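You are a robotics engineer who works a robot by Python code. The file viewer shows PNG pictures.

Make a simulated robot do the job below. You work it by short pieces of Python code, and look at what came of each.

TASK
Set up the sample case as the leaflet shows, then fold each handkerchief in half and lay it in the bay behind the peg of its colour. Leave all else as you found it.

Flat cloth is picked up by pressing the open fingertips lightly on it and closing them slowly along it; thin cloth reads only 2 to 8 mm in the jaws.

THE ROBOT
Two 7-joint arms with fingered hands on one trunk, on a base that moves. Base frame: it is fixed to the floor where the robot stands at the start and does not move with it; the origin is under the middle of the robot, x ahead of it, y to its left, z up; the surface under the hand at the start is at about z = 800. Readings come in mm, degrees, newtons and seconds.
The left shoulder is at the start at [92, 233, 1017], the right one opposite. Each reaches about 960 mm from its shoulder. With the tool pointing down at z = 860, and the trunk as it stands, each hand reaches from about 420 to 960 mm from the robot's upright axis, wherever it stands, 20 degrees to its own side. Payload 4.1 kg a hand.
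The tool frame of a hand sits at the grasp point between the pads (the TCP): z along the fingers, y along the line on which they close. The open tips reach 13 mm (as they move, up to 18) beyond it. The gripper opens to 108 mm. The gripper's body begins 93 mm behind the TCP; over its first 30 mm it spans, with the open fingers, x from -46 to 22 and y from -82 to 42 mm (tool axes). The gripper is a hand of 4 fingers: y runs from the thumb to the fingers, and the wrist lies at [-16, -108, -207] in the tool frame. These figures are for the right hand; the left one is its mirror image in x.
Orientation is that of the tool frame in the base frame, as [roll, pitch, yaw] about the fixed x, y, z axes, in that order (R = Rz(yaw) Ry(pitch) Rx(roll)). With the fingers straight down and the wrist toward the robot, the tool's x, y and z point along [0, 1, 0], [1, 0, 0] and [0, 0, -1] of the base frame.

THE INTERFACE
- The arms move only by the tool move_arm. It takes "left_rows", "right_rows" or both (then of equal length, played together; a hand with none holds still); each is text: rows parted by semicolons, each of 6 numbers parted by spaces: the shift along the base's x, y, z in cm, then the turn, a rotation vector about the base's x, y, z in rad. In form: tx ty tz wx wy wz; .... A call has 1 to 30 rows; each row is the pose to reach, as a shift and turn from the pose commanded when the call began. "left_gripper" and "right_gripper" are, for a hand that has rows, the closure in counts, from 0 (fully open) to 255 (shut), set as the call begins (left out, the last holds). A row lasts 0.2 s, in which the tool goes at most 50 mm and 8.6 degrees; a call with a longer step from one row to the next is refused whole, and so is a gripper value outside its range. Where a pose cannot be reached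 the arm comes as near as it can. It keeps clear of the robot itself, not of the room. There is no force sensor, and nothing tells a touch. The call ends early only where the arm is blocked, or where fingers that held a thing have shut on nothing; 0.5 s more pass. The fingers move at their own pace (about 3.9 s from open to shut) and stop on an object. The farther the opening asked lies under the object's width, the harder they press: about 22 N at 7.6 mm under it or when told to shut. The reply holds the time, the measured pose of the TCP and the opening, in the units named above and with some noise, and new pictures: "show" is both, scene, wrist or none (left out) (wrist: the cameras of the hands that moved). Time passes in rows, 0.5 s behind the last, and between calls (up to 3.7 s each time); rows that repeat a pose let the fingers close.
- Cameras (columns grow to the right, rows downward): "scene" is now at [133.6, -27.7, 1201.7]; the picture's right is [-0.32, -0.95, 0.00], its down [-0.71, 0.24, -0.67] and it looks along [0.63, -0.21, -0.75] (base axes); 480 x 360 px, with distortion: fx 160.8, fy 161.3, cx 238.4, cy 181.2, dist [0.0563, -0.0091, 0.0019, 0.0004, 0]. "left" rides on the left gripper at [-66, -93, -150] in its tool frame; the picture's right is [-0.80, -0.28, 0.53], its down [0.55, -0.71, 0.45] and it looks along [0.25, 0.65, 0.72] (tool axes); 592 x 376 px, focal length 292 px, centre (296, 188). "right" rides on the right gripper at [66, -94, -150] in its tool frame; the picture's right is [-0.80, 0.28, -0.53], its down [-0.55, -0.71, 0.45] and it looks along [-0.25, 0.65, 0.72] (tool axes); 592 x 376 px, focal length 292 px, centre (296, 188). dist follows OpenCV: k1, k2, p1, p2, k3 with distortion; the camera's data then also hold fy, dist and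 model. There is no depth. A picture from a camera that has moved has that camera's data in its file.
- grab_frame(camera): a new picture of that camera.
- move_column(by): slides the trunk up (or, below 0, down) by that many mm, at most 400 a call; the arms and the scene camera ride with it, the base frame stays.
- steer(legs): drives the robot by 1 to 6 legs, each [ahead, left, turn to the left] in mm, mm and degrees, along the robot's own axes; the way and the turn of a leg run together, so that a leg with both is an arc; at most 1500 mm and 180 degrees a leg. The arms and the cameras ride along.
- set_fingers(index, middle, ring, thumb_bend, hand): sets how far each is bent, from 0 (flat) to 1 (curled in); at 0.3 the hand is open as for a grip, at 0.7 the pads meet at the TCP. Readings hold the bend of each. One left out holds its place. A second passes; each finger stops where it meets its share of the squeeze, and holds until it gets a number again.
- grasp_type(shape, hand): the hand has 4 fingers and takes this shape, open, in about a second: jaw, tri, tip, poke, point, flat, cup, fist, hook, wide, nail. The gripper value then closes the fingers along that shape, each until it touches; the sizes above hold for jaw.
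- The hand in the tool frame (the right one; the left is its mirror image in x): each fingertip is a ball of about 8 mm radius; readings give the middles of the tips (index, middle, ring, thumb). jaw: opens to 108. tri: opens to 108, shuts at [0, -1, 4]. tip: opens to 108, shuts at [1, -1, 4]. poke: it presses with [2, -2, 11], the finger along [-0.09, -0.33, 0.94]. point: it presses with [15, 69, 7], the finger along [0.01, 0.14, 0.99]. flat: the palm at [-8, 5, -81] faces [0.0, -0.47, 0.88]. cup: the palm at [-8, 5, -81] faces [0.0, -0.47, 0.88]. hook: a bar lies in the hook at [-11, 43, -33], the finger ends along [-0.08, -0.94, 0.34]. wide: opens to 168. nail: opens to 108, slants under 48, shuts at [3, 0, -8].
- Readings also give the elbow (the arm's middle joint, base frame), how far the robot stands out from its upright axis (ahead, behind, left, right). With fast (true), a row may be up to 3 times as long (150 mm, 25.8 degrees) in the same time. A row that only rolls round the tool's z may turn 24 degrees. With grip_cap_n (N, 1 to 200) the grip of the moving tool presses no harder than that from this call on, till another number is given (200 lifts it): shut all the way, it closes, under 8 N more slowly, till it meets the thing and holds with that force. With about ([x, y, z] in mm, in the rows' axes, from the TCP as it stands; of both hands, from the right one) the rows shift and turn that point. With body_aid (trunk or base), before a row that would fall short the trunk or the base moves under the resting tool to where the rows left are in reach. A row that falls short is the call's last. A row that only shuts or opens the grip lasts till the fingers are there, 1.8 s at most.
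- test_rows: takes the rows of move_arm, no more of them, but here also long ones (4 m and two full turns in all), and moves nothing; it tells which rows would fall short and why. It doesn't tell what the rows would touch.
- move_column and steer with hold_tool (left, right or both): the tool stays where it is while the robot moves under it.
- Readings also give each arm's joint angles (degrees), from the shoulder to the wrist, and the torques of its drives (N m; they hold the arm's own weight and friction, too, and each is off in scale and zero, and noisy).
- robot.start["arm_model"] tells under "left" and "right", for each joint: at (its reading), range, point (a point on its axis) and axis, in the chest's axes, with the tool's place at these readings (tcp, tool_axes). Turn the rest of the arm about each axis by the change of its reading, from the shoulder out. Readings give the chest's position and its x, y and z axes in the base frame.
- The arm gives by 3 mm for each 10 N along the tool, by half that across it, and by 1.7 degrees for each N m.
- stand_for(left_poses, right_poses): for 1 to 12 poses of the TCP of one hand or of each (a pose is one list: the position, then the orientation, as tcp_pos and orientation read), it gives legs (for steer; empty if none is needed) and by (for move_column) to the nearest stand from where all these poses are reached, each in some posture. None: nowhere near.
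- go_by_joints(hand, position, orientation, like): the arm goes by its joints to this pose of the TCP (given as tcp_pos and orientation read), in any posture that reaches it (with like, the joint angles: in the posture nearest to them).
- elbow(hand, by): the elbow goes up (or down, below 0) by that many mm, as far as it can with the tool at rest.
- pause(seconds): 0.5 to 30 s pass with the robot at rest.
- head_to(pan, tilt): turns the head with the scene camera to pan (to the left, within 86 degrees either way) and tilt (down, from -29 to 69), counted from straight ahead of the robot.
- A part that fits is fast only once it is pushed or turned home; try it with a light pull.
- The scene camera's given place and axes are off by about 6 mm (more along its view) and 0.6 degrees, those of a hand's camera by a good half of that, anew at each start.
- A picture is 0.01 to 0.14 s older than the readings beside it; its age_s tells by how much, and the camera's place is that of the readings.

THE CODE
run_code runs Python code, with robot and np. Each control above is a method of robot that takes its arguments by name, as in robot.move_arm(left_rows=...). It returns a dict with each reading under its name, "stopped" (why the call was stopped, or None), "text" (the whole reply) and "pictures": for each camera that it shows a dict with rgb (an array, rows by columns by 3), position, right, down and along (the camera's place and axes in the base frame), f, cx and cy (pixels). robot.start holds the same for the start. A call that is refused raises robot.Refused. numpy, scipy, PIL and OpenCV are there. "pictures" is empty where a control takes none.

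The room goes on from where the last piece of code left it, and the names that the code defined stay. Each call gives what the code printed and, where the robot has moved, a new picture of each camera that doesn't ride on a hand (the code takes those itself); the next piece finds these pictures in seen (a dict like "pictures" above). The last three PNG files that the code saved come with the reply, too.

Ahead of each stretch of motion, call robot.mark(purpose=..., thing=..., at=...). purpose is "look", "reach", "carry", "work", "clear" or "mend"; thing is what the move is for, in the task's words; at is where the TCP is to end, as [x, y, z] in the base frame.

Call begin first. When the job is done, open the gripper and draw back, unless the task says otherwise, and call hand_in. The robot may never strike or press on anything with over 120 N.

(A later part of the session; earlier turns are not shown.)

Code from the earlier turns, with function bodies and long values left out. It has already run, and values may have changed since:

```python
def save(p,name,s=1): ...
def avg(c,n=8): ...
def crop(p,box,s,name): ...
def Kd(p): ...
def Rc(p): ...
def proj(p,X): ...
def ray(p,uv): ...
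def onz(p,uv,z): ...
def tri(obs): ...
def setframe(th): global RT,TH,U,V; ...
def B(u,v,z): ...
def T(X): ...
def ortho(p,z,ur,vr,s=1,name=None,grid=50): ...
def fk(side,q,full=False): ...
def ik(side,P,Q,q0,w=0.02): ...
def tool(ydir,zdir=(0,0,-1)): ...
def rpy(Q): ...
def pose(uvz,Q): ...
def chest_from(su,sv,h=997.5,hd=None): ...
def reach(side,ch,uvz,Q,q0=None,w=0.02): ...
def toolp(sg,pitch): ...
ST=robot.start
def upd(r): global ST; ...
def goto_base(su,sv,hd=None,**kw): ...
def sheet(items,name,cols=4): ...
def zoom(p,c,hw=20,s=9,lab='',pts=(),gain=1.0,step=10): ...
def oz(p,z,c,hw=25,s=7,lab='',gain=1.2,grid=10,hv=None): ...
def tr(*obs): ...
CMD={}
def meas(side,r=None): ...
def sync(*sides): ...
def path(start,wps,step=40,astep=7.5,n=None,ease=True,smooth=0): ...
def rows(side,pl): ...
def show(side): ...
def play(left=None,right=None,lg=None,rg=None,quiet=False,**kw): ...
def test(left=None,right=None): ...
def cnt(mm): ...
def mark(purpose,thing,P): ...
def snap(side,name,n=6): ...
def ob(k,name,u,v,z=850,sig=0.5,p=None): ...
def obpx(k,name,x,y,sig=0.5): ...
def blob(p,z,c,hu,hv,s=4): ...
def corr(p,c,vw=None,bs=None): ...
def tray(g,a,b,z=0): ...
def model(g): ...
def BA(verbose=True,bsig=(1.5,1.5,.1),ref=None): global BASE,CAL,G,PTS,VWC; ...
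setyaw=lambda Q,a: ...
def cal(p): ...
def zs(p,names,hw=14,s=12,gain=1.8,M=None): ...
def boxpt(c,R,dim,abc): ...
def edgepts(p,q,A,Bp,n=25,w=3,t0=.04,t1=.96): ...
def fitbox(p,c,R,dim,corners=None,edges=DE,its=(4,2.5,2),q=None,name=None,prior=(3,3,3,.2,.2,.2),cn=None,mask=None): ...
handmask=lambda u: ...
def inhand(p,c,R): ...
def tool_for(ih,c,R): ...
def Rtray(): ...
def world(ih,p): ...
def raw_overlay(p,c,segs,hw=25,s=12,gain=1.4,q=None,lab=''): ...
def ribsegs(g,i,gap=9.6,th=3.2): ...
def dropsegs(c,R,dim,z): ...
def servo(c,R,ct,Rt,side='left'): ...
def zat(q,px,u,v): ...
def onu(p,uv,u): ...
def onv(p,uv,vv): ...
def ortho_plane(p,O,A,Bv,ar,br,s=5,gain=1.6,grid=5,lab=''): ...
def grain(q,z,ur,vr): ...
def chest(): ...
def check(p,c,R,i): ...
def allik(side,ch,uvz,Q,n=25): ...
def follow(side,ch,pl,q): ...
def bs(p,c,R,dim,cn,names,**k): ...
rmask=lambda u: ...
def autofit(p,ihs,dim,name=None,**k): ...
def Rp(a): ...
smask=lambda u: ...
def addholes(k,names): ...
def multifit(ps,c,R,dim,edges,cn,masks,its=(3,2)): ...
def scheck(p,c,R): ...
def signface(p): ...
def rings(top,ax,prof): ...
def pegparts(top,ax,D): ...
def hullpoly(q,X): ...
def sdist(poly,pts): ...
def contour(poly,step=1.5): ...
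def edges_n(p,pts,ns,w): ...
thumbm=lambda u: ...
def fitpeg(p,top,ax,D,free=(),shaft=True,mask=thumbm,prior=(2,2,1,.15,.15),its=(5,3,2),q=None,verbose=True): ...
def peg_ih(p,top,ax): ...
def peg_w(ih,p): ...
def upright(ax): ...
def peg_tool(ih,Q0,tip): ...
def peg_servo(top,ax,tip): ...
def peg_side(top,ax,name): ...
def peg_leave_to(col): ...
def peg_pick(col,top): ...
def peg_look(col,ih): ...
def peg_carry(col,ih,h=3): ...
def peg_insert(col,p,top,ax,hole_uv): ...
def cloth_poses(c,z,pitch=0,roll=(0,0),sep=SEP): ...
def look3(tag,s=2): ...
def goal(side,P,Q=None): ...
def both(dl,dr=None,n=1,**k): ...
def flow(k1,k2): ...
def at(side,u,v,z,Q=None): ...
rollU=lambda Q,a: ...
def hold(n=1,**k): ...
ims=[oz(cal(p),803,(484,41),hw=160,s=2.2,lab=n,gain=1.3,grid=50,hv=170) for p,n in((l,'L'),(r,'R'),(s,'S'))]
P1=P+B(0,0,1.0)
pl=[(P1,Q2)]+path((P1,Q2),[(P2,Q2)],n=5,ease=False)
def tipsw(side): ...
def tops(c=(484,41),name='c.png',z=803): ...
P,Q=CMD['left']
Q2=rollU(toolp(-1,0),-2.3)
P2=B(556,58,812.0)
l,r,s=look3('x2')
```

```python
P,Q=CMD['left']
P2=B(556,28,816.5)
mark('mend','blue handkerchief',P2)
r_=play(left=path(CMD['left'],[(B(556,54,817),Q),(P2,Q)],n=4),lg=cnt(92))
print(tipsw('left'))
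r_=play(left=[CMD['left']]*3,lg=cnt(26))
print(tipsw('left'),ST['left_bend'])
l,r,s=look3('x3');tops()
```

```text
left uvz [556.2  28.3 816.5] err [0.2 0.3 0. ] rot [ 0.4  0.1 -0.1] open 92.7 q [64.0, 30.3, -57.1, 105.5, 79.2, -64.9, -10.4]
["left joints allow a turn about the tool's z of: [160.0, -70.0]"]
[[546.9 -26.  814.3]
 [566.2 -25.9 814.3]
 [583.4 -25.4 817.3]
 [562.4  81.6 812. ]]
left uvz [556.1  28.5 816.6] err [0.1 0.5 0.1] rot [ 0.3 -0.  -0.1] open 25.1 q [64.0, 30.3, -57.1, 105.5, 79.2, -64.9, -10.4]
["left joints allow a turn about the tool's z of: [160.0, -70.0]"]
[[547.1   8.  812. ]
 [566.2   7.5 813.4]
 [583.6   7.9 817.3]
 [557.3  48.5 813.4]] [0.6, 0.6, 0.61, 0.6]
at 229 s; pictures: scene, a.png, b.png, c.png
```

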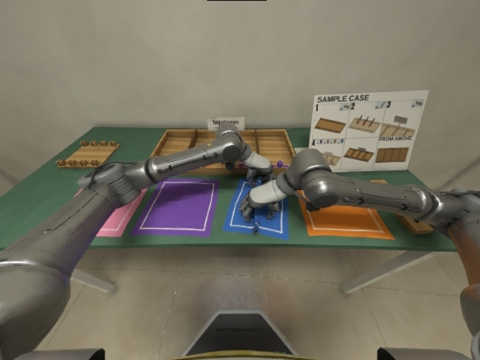

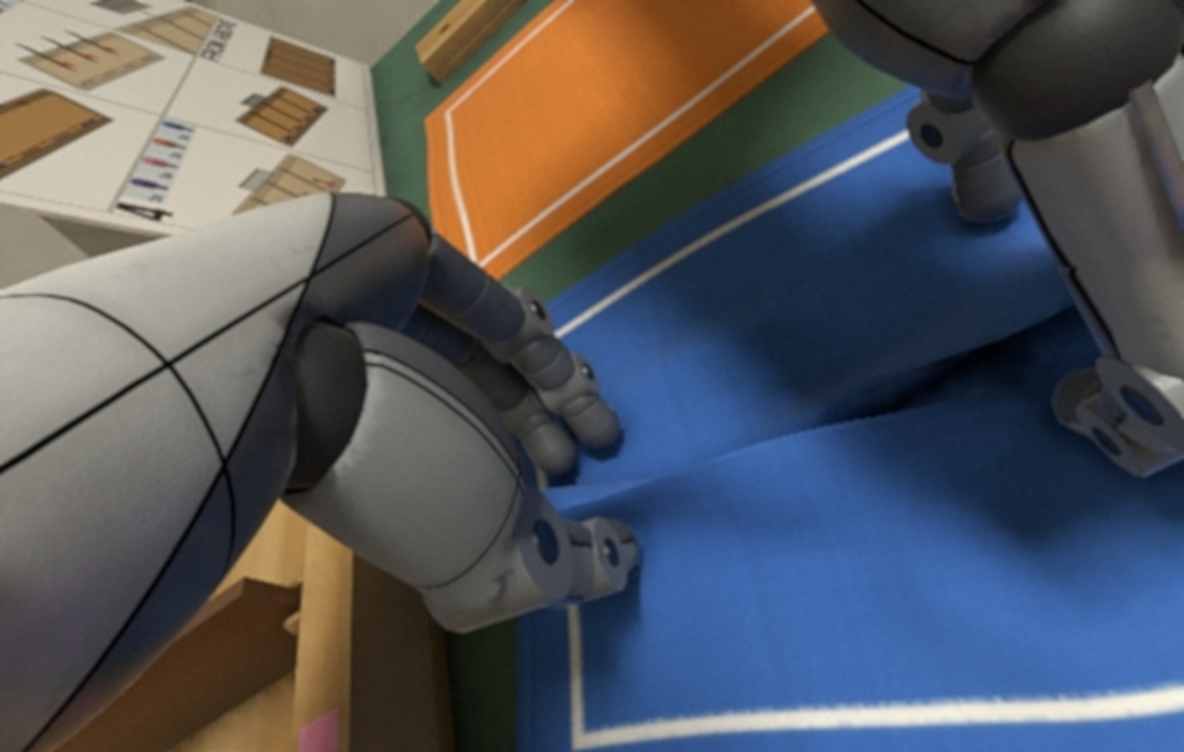

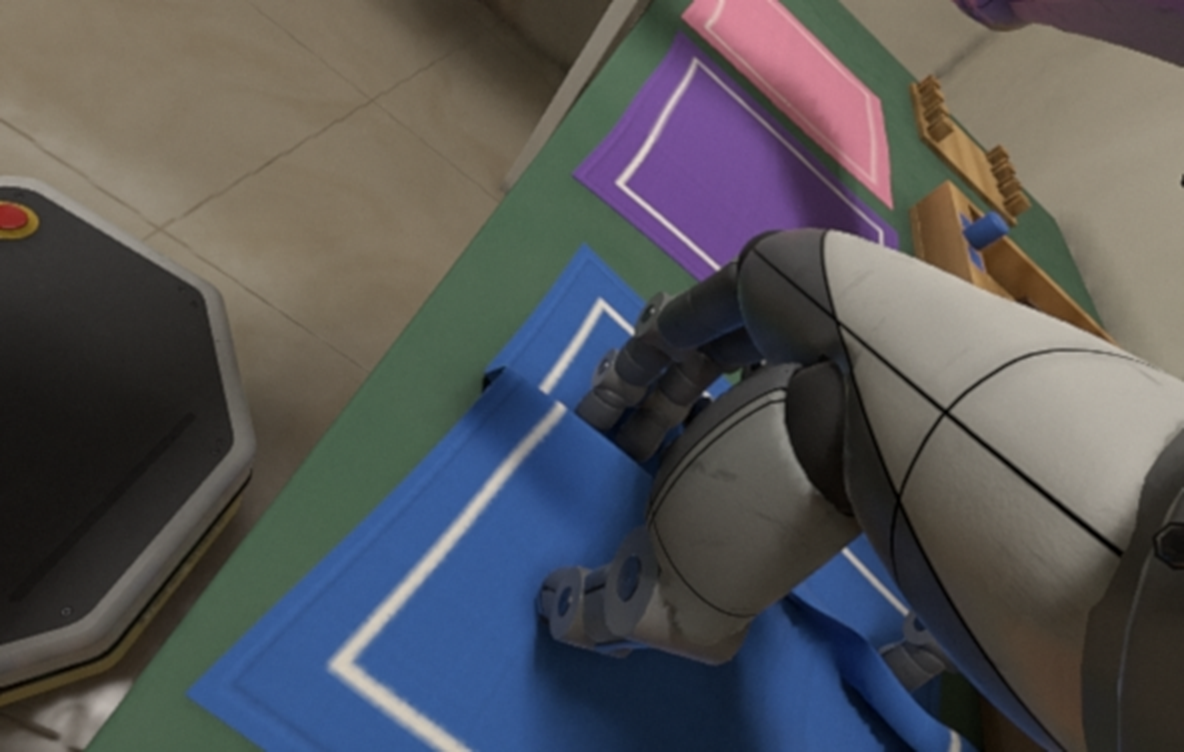

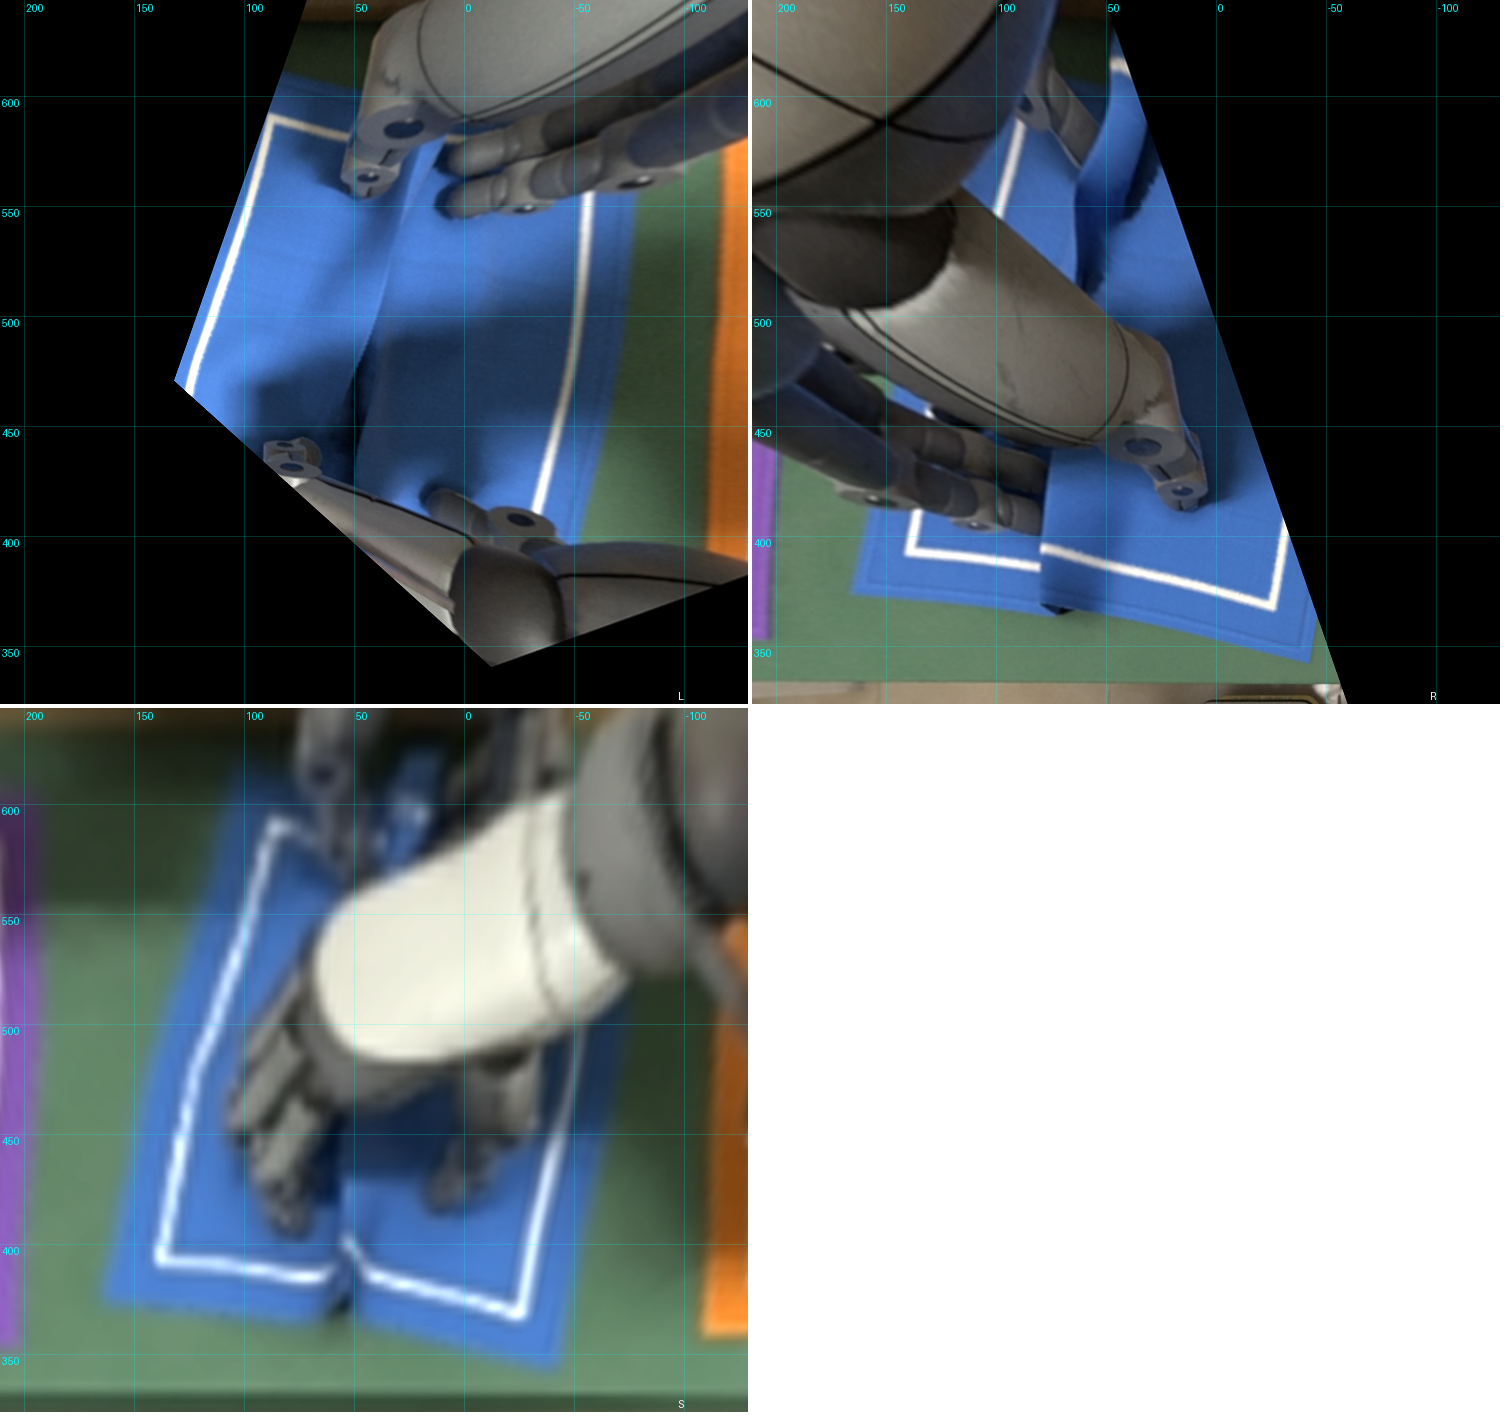

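```python
P,Q=CMD['left']
P2=B(555,12,816.0)
mark('mend','blue handkerchief',P2)
r_=play(left=path(CMD['left'],[(P2,setyaw(Q,-8))],n=3))
print(tipsw('left'),ST['left_bend'])
l,r,s=look3('x4');tops()
```

```text
left uvz [555.1  11.9 815.7] err [ 0.1 -0.1 -0.3] rot [ 0.1 -0.3 -0.2] open 24.8 q [65.8, 27.5, -56.8, 100.9, 85.1, -66.3, -20.5]
["left joints allow a turn about the tool's z of: [150.0, -70.0]"]
[[543.3  -7.1 811.1]
 [562.1 -10.2 812.7]
 [579.4 -12.4 816.6]
 [559.1  31.5 812.4]] [0.6, 0.6, 0.61, 0.61]
at 230 s; pictures: scene, a.png, b.png, c.png
```

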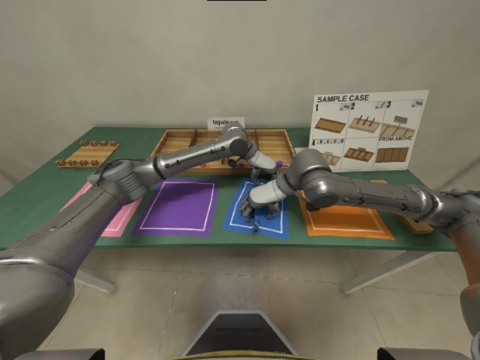

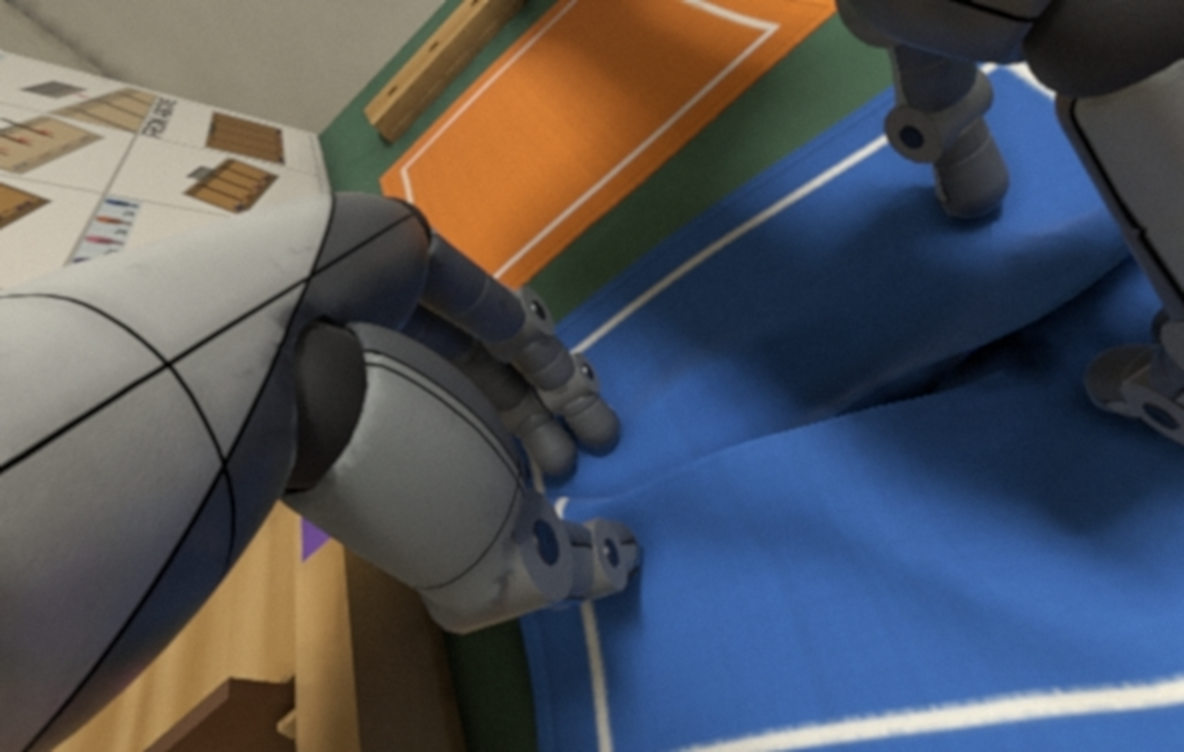

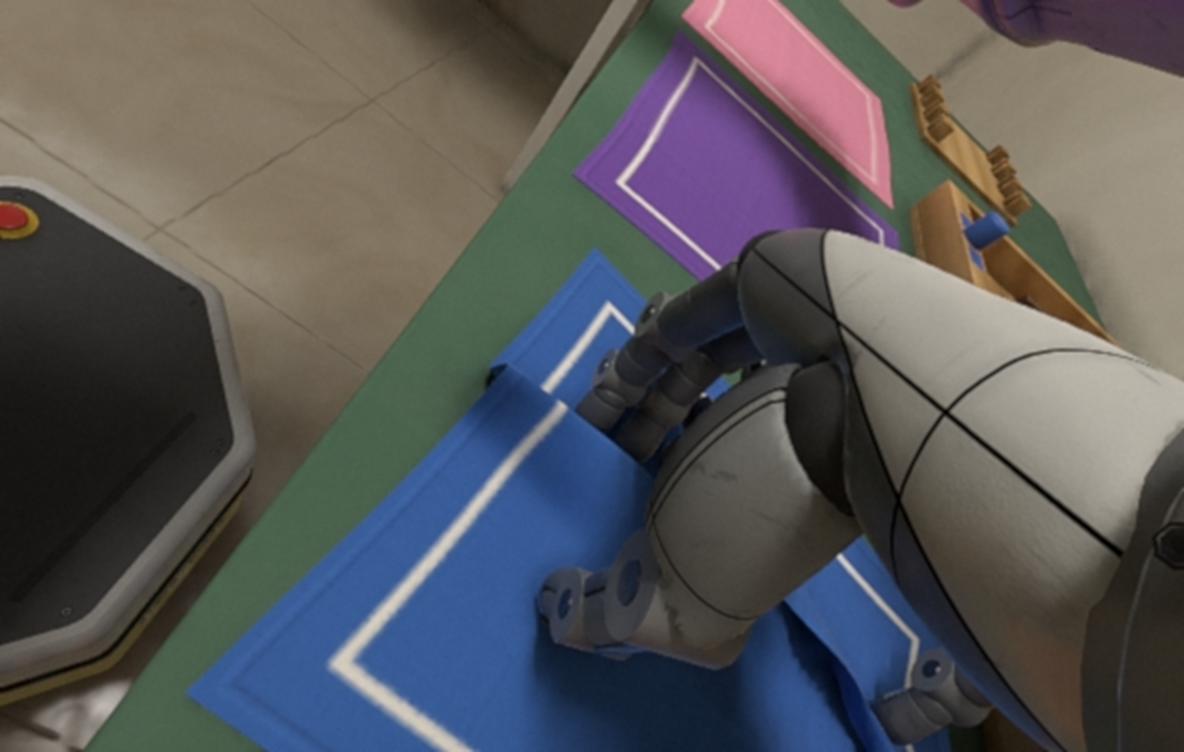

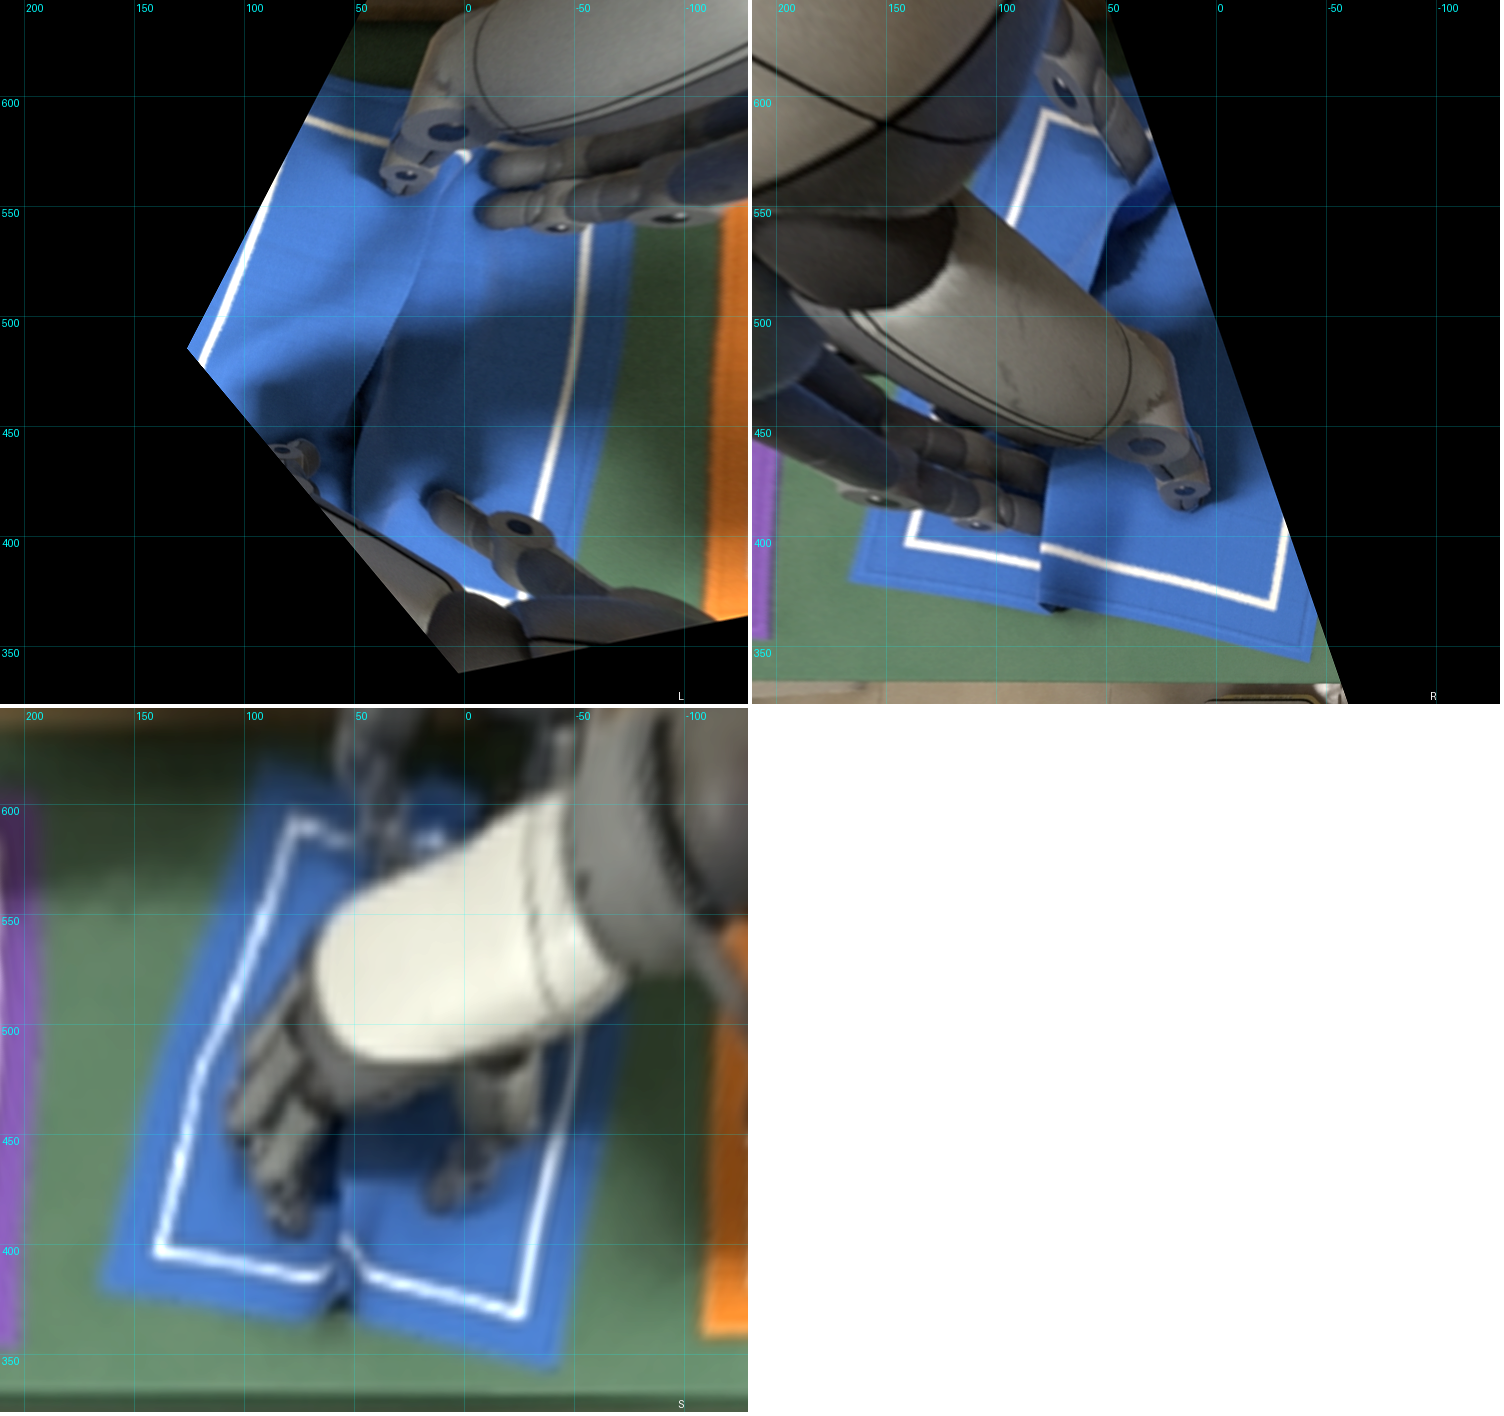

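```python
Pl,Ql=CMD['left'];Pr,Qr=CMD['right']
gl=(B(555,13,815.5),Ql); gr=(B(415,53,816),setyaw(Qr,-8))
mark('reach','blue handkerchief',gr[0])
r_=play(left=path(CMD['left'],[gl],n=3),right=path(CMD['right'],[(Pr+B(0,1,2.5),Qr),gr],n=3))
r_=hold(3,lg=255,rg=255)
print(tipsw('left'),ST['left_bend'],tipsw('right'),ST['right_bend'])
l,r,s=look3('x5');tops()
```

```text
left uvz [555.   12.8 815.2] err [-0.  -0.2 -0.3] rot [ 0.1 -0.   0.1] open 24.8 q [65.7, 27.6, -56.8, 101.0, 85.1, -66.3, -20.3]
right uvz [415.5  51.9 814.5] err [ 0.5 -1.1 -1.5] rot [ 0.   0.2 -0.2] open 47.7 q [48.1, 53.8, -54.3, 142.7, 67.2, -65.0, 10.3]
["left joints allow a turn about the tool's z of: [160.0, -70.0]", "right joints allow a turn about the tool's z of: [0.0, -80.0]"]
left uvz [555.4  13.2 816.5] err [0.4 0.2 1. ] rot [ 0.1 -0.   0. ] open 0.0 q [65.8, 27.6, -56.7, 100.8, 85.3, -66.4, -20.4]
right uvz [415.3  52.5 815.4] err [ 0.3 -0.5 -0.6] rot [-0.  -0.  -0.1] open 0.0 q [48.3, 53.8, -54.3, 142.7, 67.2, -65.0, 10.3]
["left joints allow a turn about the tool's z of: [160.0, -70.0]", "right joints allow a turn about the tool's z of: [0.0, -80.0]"]
[[545.2  12.7 812.4]
 [562.1  10.9 811.8]
 [582.    8.7 817.3]
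 [555.5  20.6 811.8]] [0.7, 0.71, 0.72, 0.7] [[407.   56.9 810.3]
 [425.8  57.4 810.1]
 [442.5  49.3 814.6]
 [412.9  45.4 811.9]] [0.7, 0.7, 0.71, 0.7]
at 235 s; pictures: scene, a.png, b.png, c.png
```

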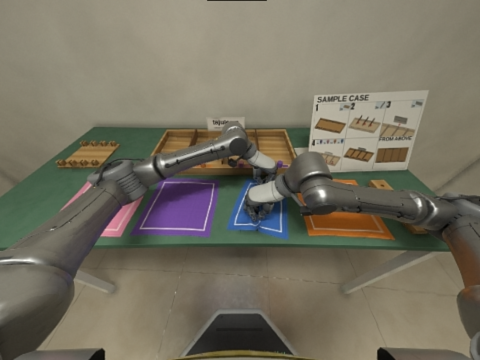

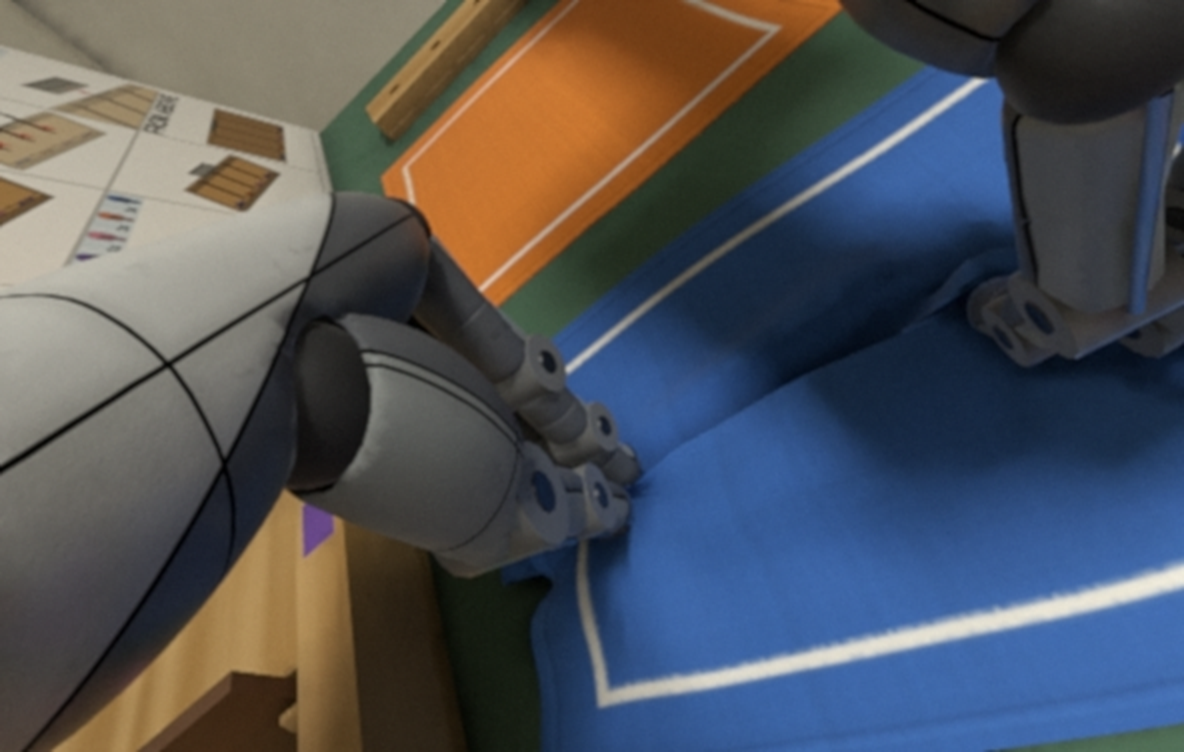

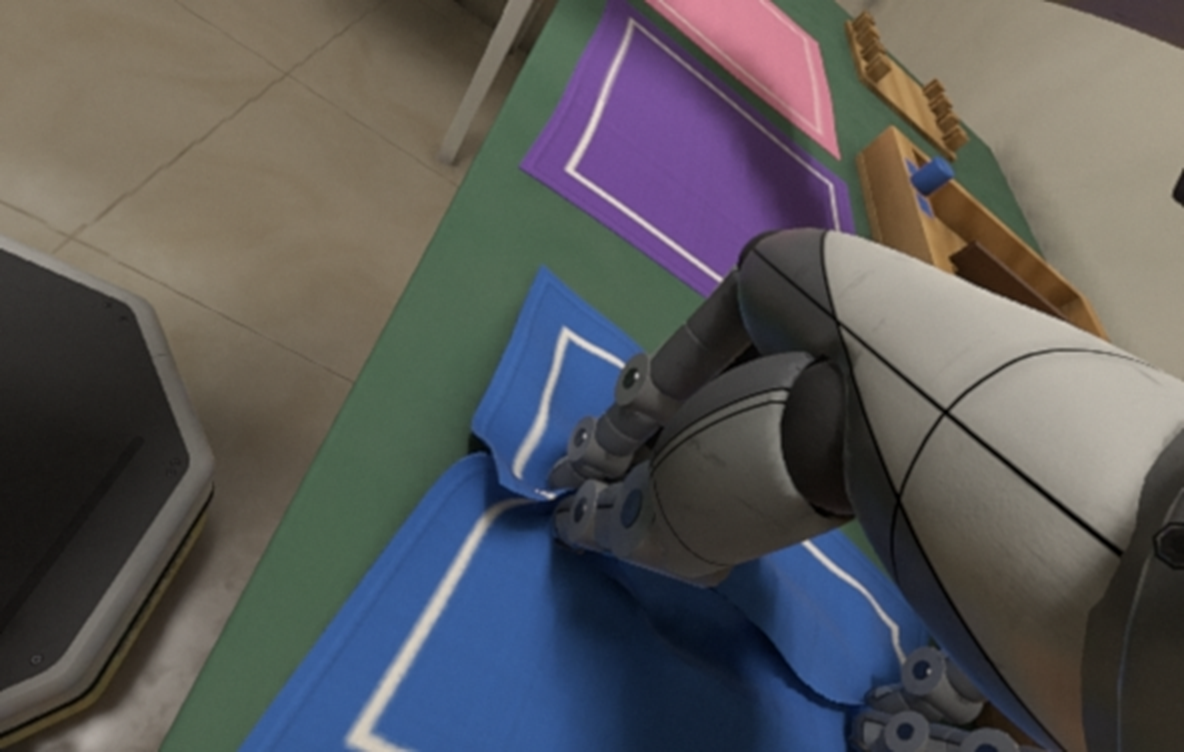

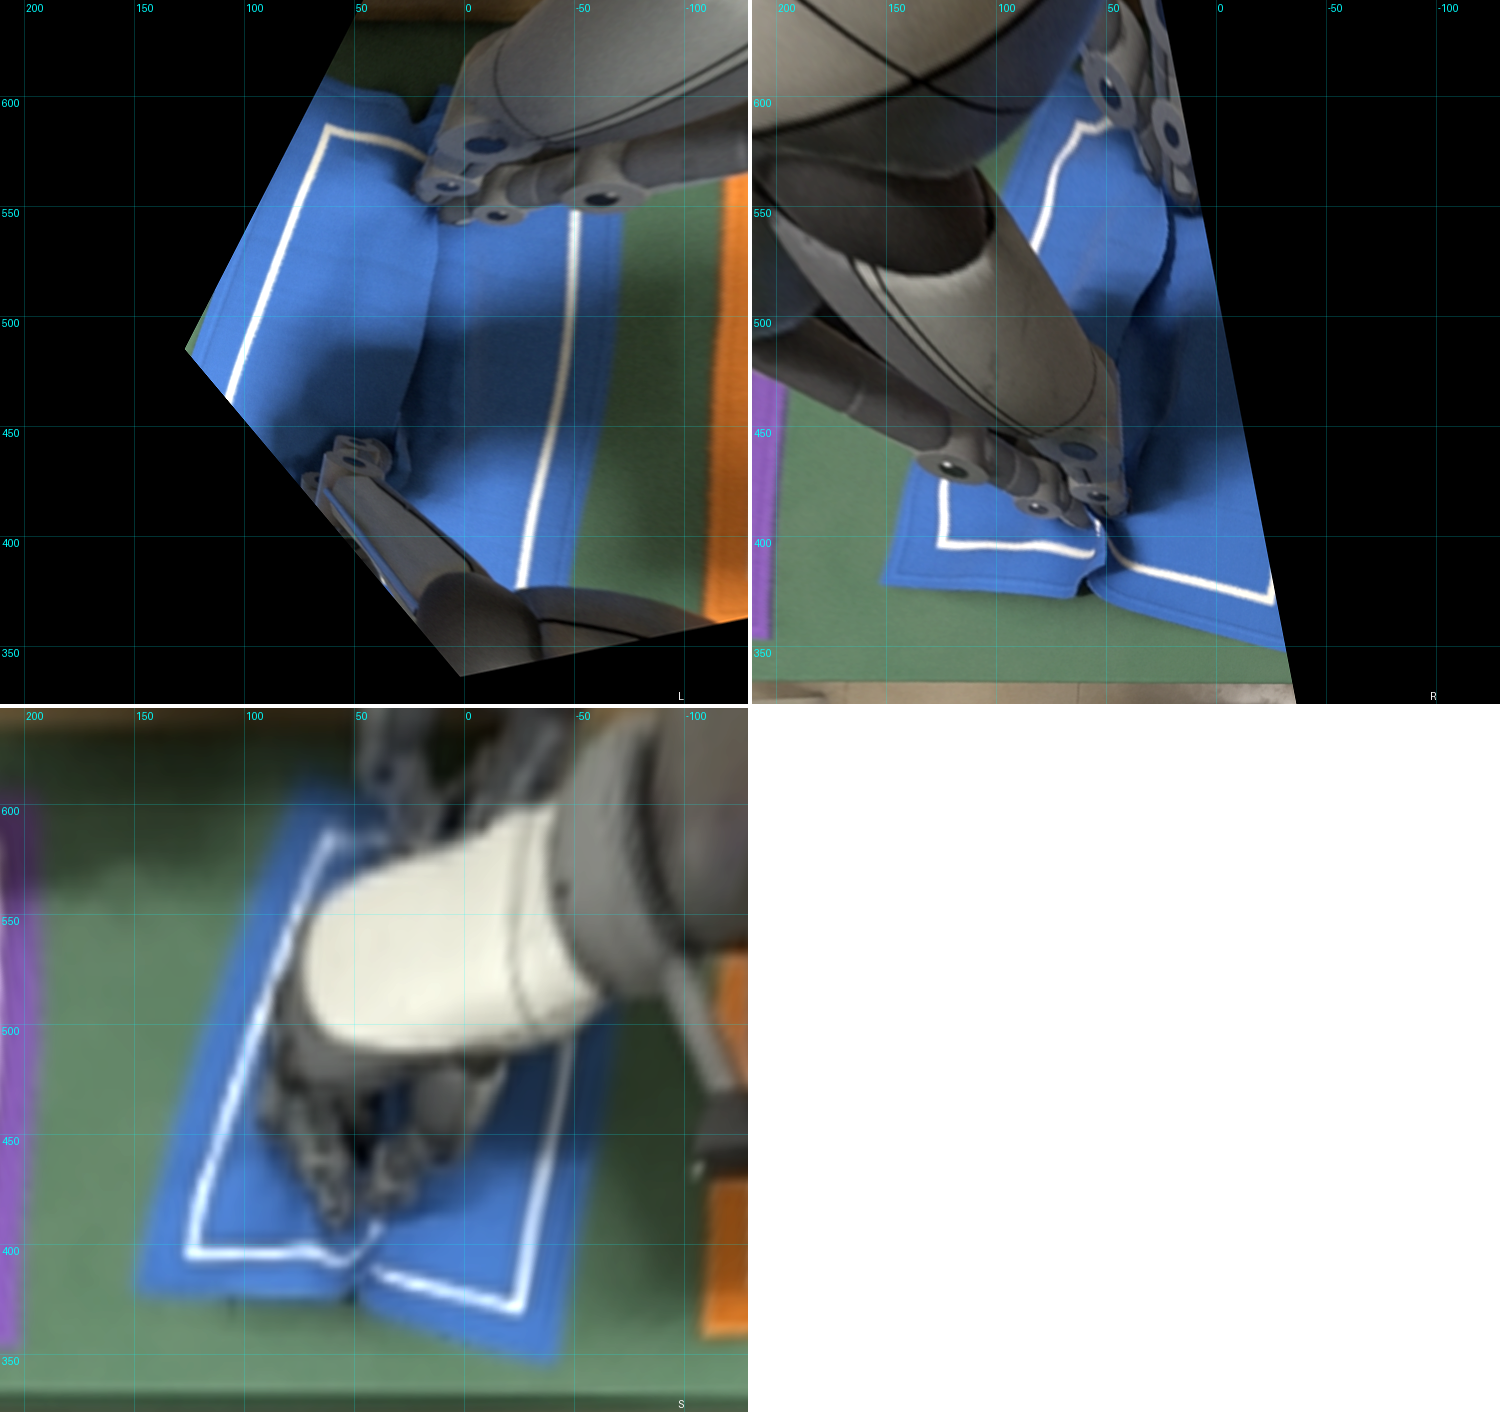

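```python
QL0=toolp(-1,0);QR0=toolp(1,0)
gl=(B(560,26,890),setyaw(QL0,-3)); gr=(B(416,40,890),setyaw(QR0,-3))
mark('carry','blue handkerchief',gr[0])
r_=play(left=path(CMD['left'],[gl],n=6),right=path(CMD['right'],[gr],n=6))
l,r,s=look3('x6');save(s,'c.png',2)
```

```text
left uvz [560.7  26.2 889.6] err [ 0.7  0.2 -0.4] rot [-0.1  0.1 -0.3] open 0.0 q [71.5, 30.5, -53.3, 103.9, 87.4, -71.1, -11.4]
right uvz [416.7  39.5 889.4] err [ 0.7 -0.5 -0.6] rot [ 0.3 -0.2 -0.2] open 0.0 q [57.3, 58.6, -47.3, 143.2, 85.3, -66.4, 6.0]
["left joints allow a turn about the tool's z of: [160.0, -70.0]", "right joints allow a turn about the tool's z of: [0.0, -80.0]"]
at 236 s; pictures: scene, a.png, b.png, c.png
```

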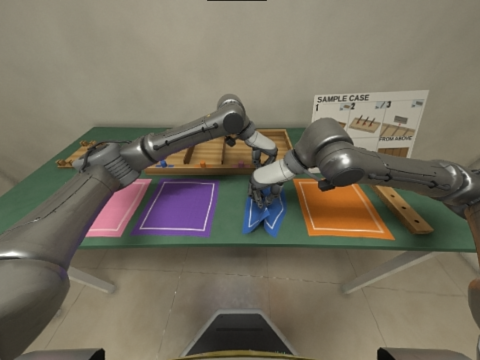

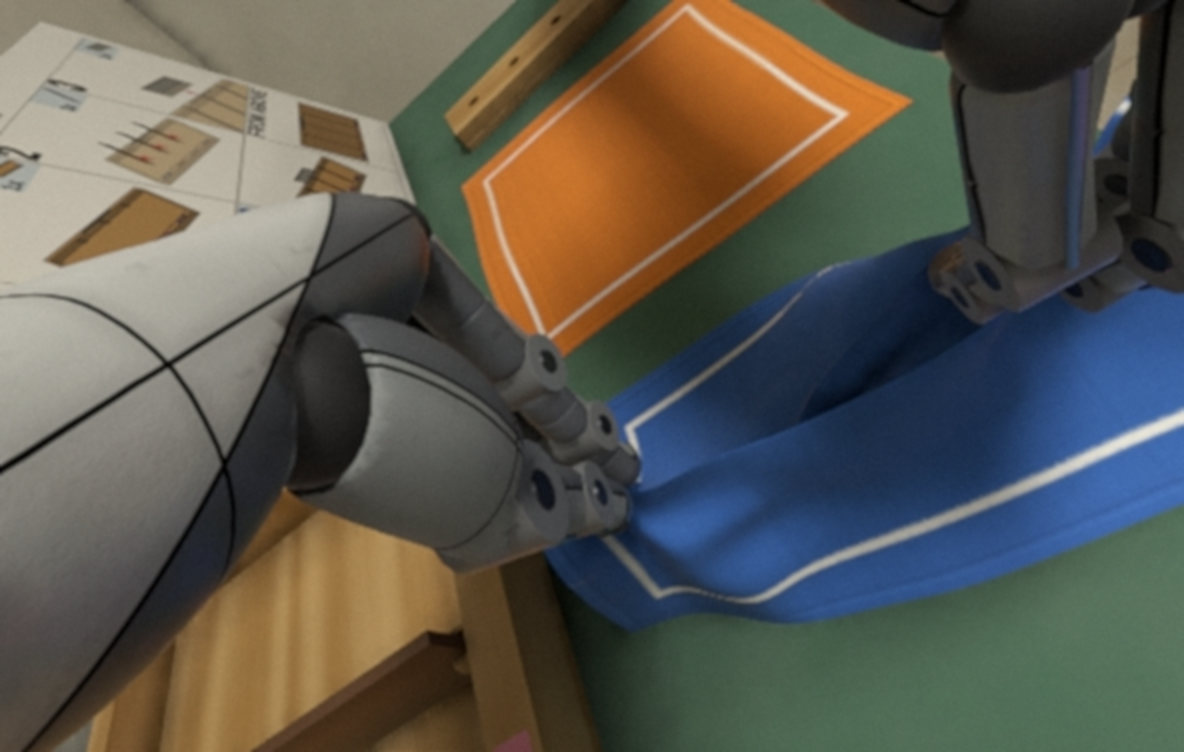

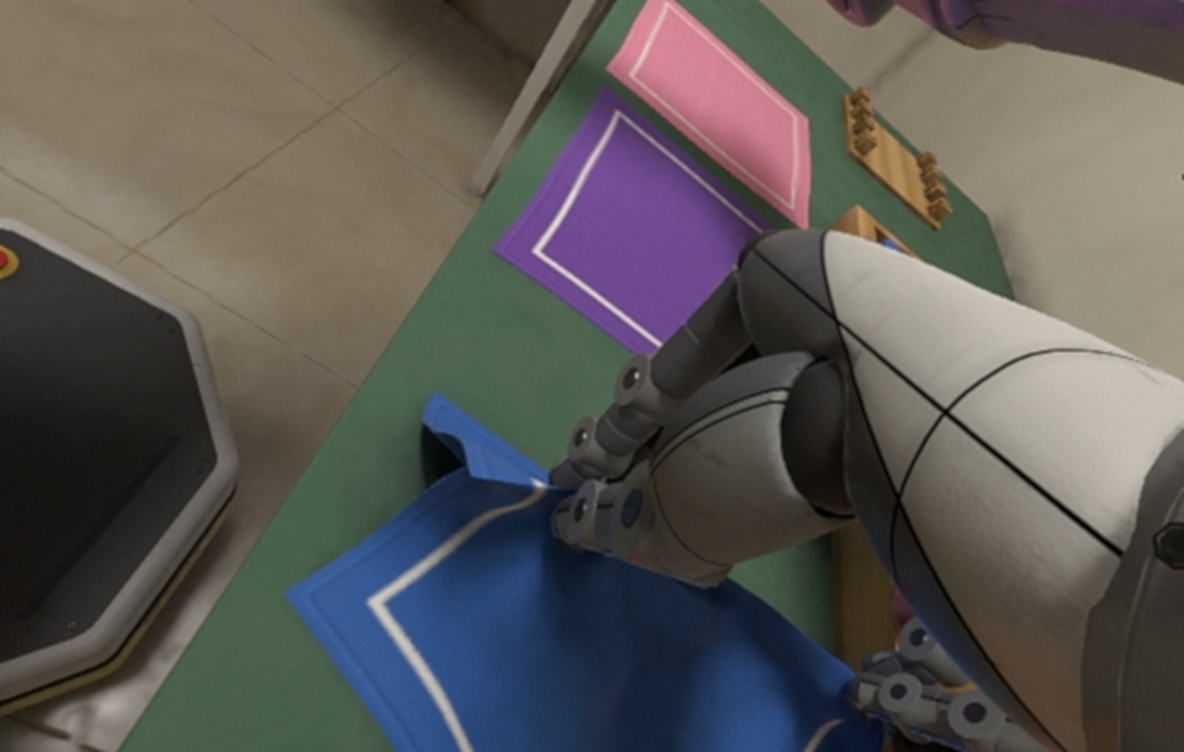

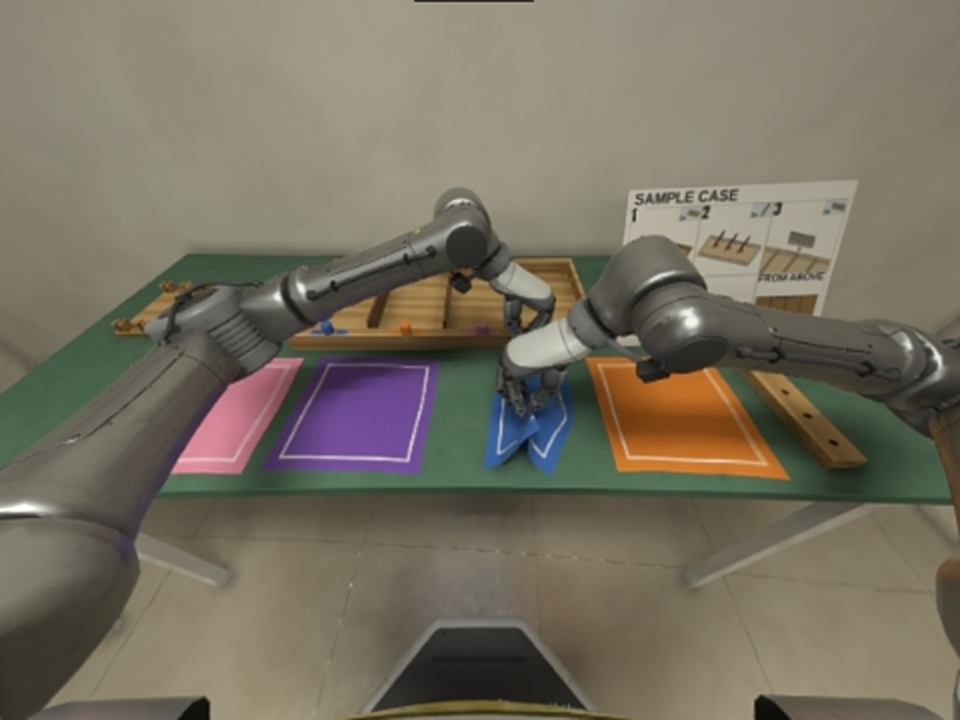

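```python
def pair(uc,v,z,sep=144,roll=0,yaw=0,dz=0,pitch=(0,0)):
    d=np.array([np.cos(np.radians(yaw)),np.sin(np.radians(yaw))])*sep/2
    rl=roll if np.ndim(roll) else (roll,roll)
    return (B(uc+d[0],v+d[1],z+dz),setyaw(rollU(toolp(-1,pitch[0]),rl[0]),yaw)),(B(uc-d[0],v-d[1],z),setyaw(rollU(toolp(1,pitch[1]),rl[1]),yaw))
def path2(wps,n=None,step=40,smooth=0.6,ease=True):
    a=path(CMD['left'],[w[0] for w in wps],step=step,n=n,smooth=smooth,ease=ease); b=path(CMD['right'],[w[1] for w in wps],step=step,n=n,smooth=smooth,ease=ease)
    m=max(len(a),len(b))
    if len(a)!=len(b): return path2(wps,n=m,step=step,smooth=smooth,ease=ease)
    return a,b
a,b=path2([pair(495,45,980),pair(560,100,1020)],step=30)
test(a,b)
mark('carry','blue handkerchief',b[-1][0])
r_=play(left=a,right=b)
l,r,s=look3('x7');crop(s,(160,60,330,230),5,'c.png')
```

```text
every row is in reach
left fingertips at the last pose, as now bent (base frame): [[616.0, -132.0, 1016.0], [632.0, -138.0, 1015.0], [651.0, -144.0, 1020.0], [628.0, -126.0, 1016.0]]
right fingertips at the last pose, as now bent (base frame): [[485.0, -76.0, 1014.0], [503.0, -80.0, 1014.0], [517.0, -92.0, 1018.0], [488.0, -89.0, 1015.0]]
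left uvz [ 632.2  100.4 1020. ] err [0.2 0.4 0. ] rot [-0.1  0.  -0.1] open 0.0 q [81.9, 36.7, -44.7, 90.2, 101.1, -81.5, -19.6]
right uvz [ 488.4   99.5 1019.3] err [ 0.4 -0.5 -0.7] rot [ 0.1 -0.  -0.1] open 0.0 q [77.6, 49.1, -43.4, 122.7, 102.5, -74.8, 1.1]
["left joints allow a turn about the tool's z of: [70.0, -70.0]", "right joints allow a turn about the tool's z of: [160.0, -80.0]"]
at 239 s; pictures: scene, a.png, b.png, c.png
```

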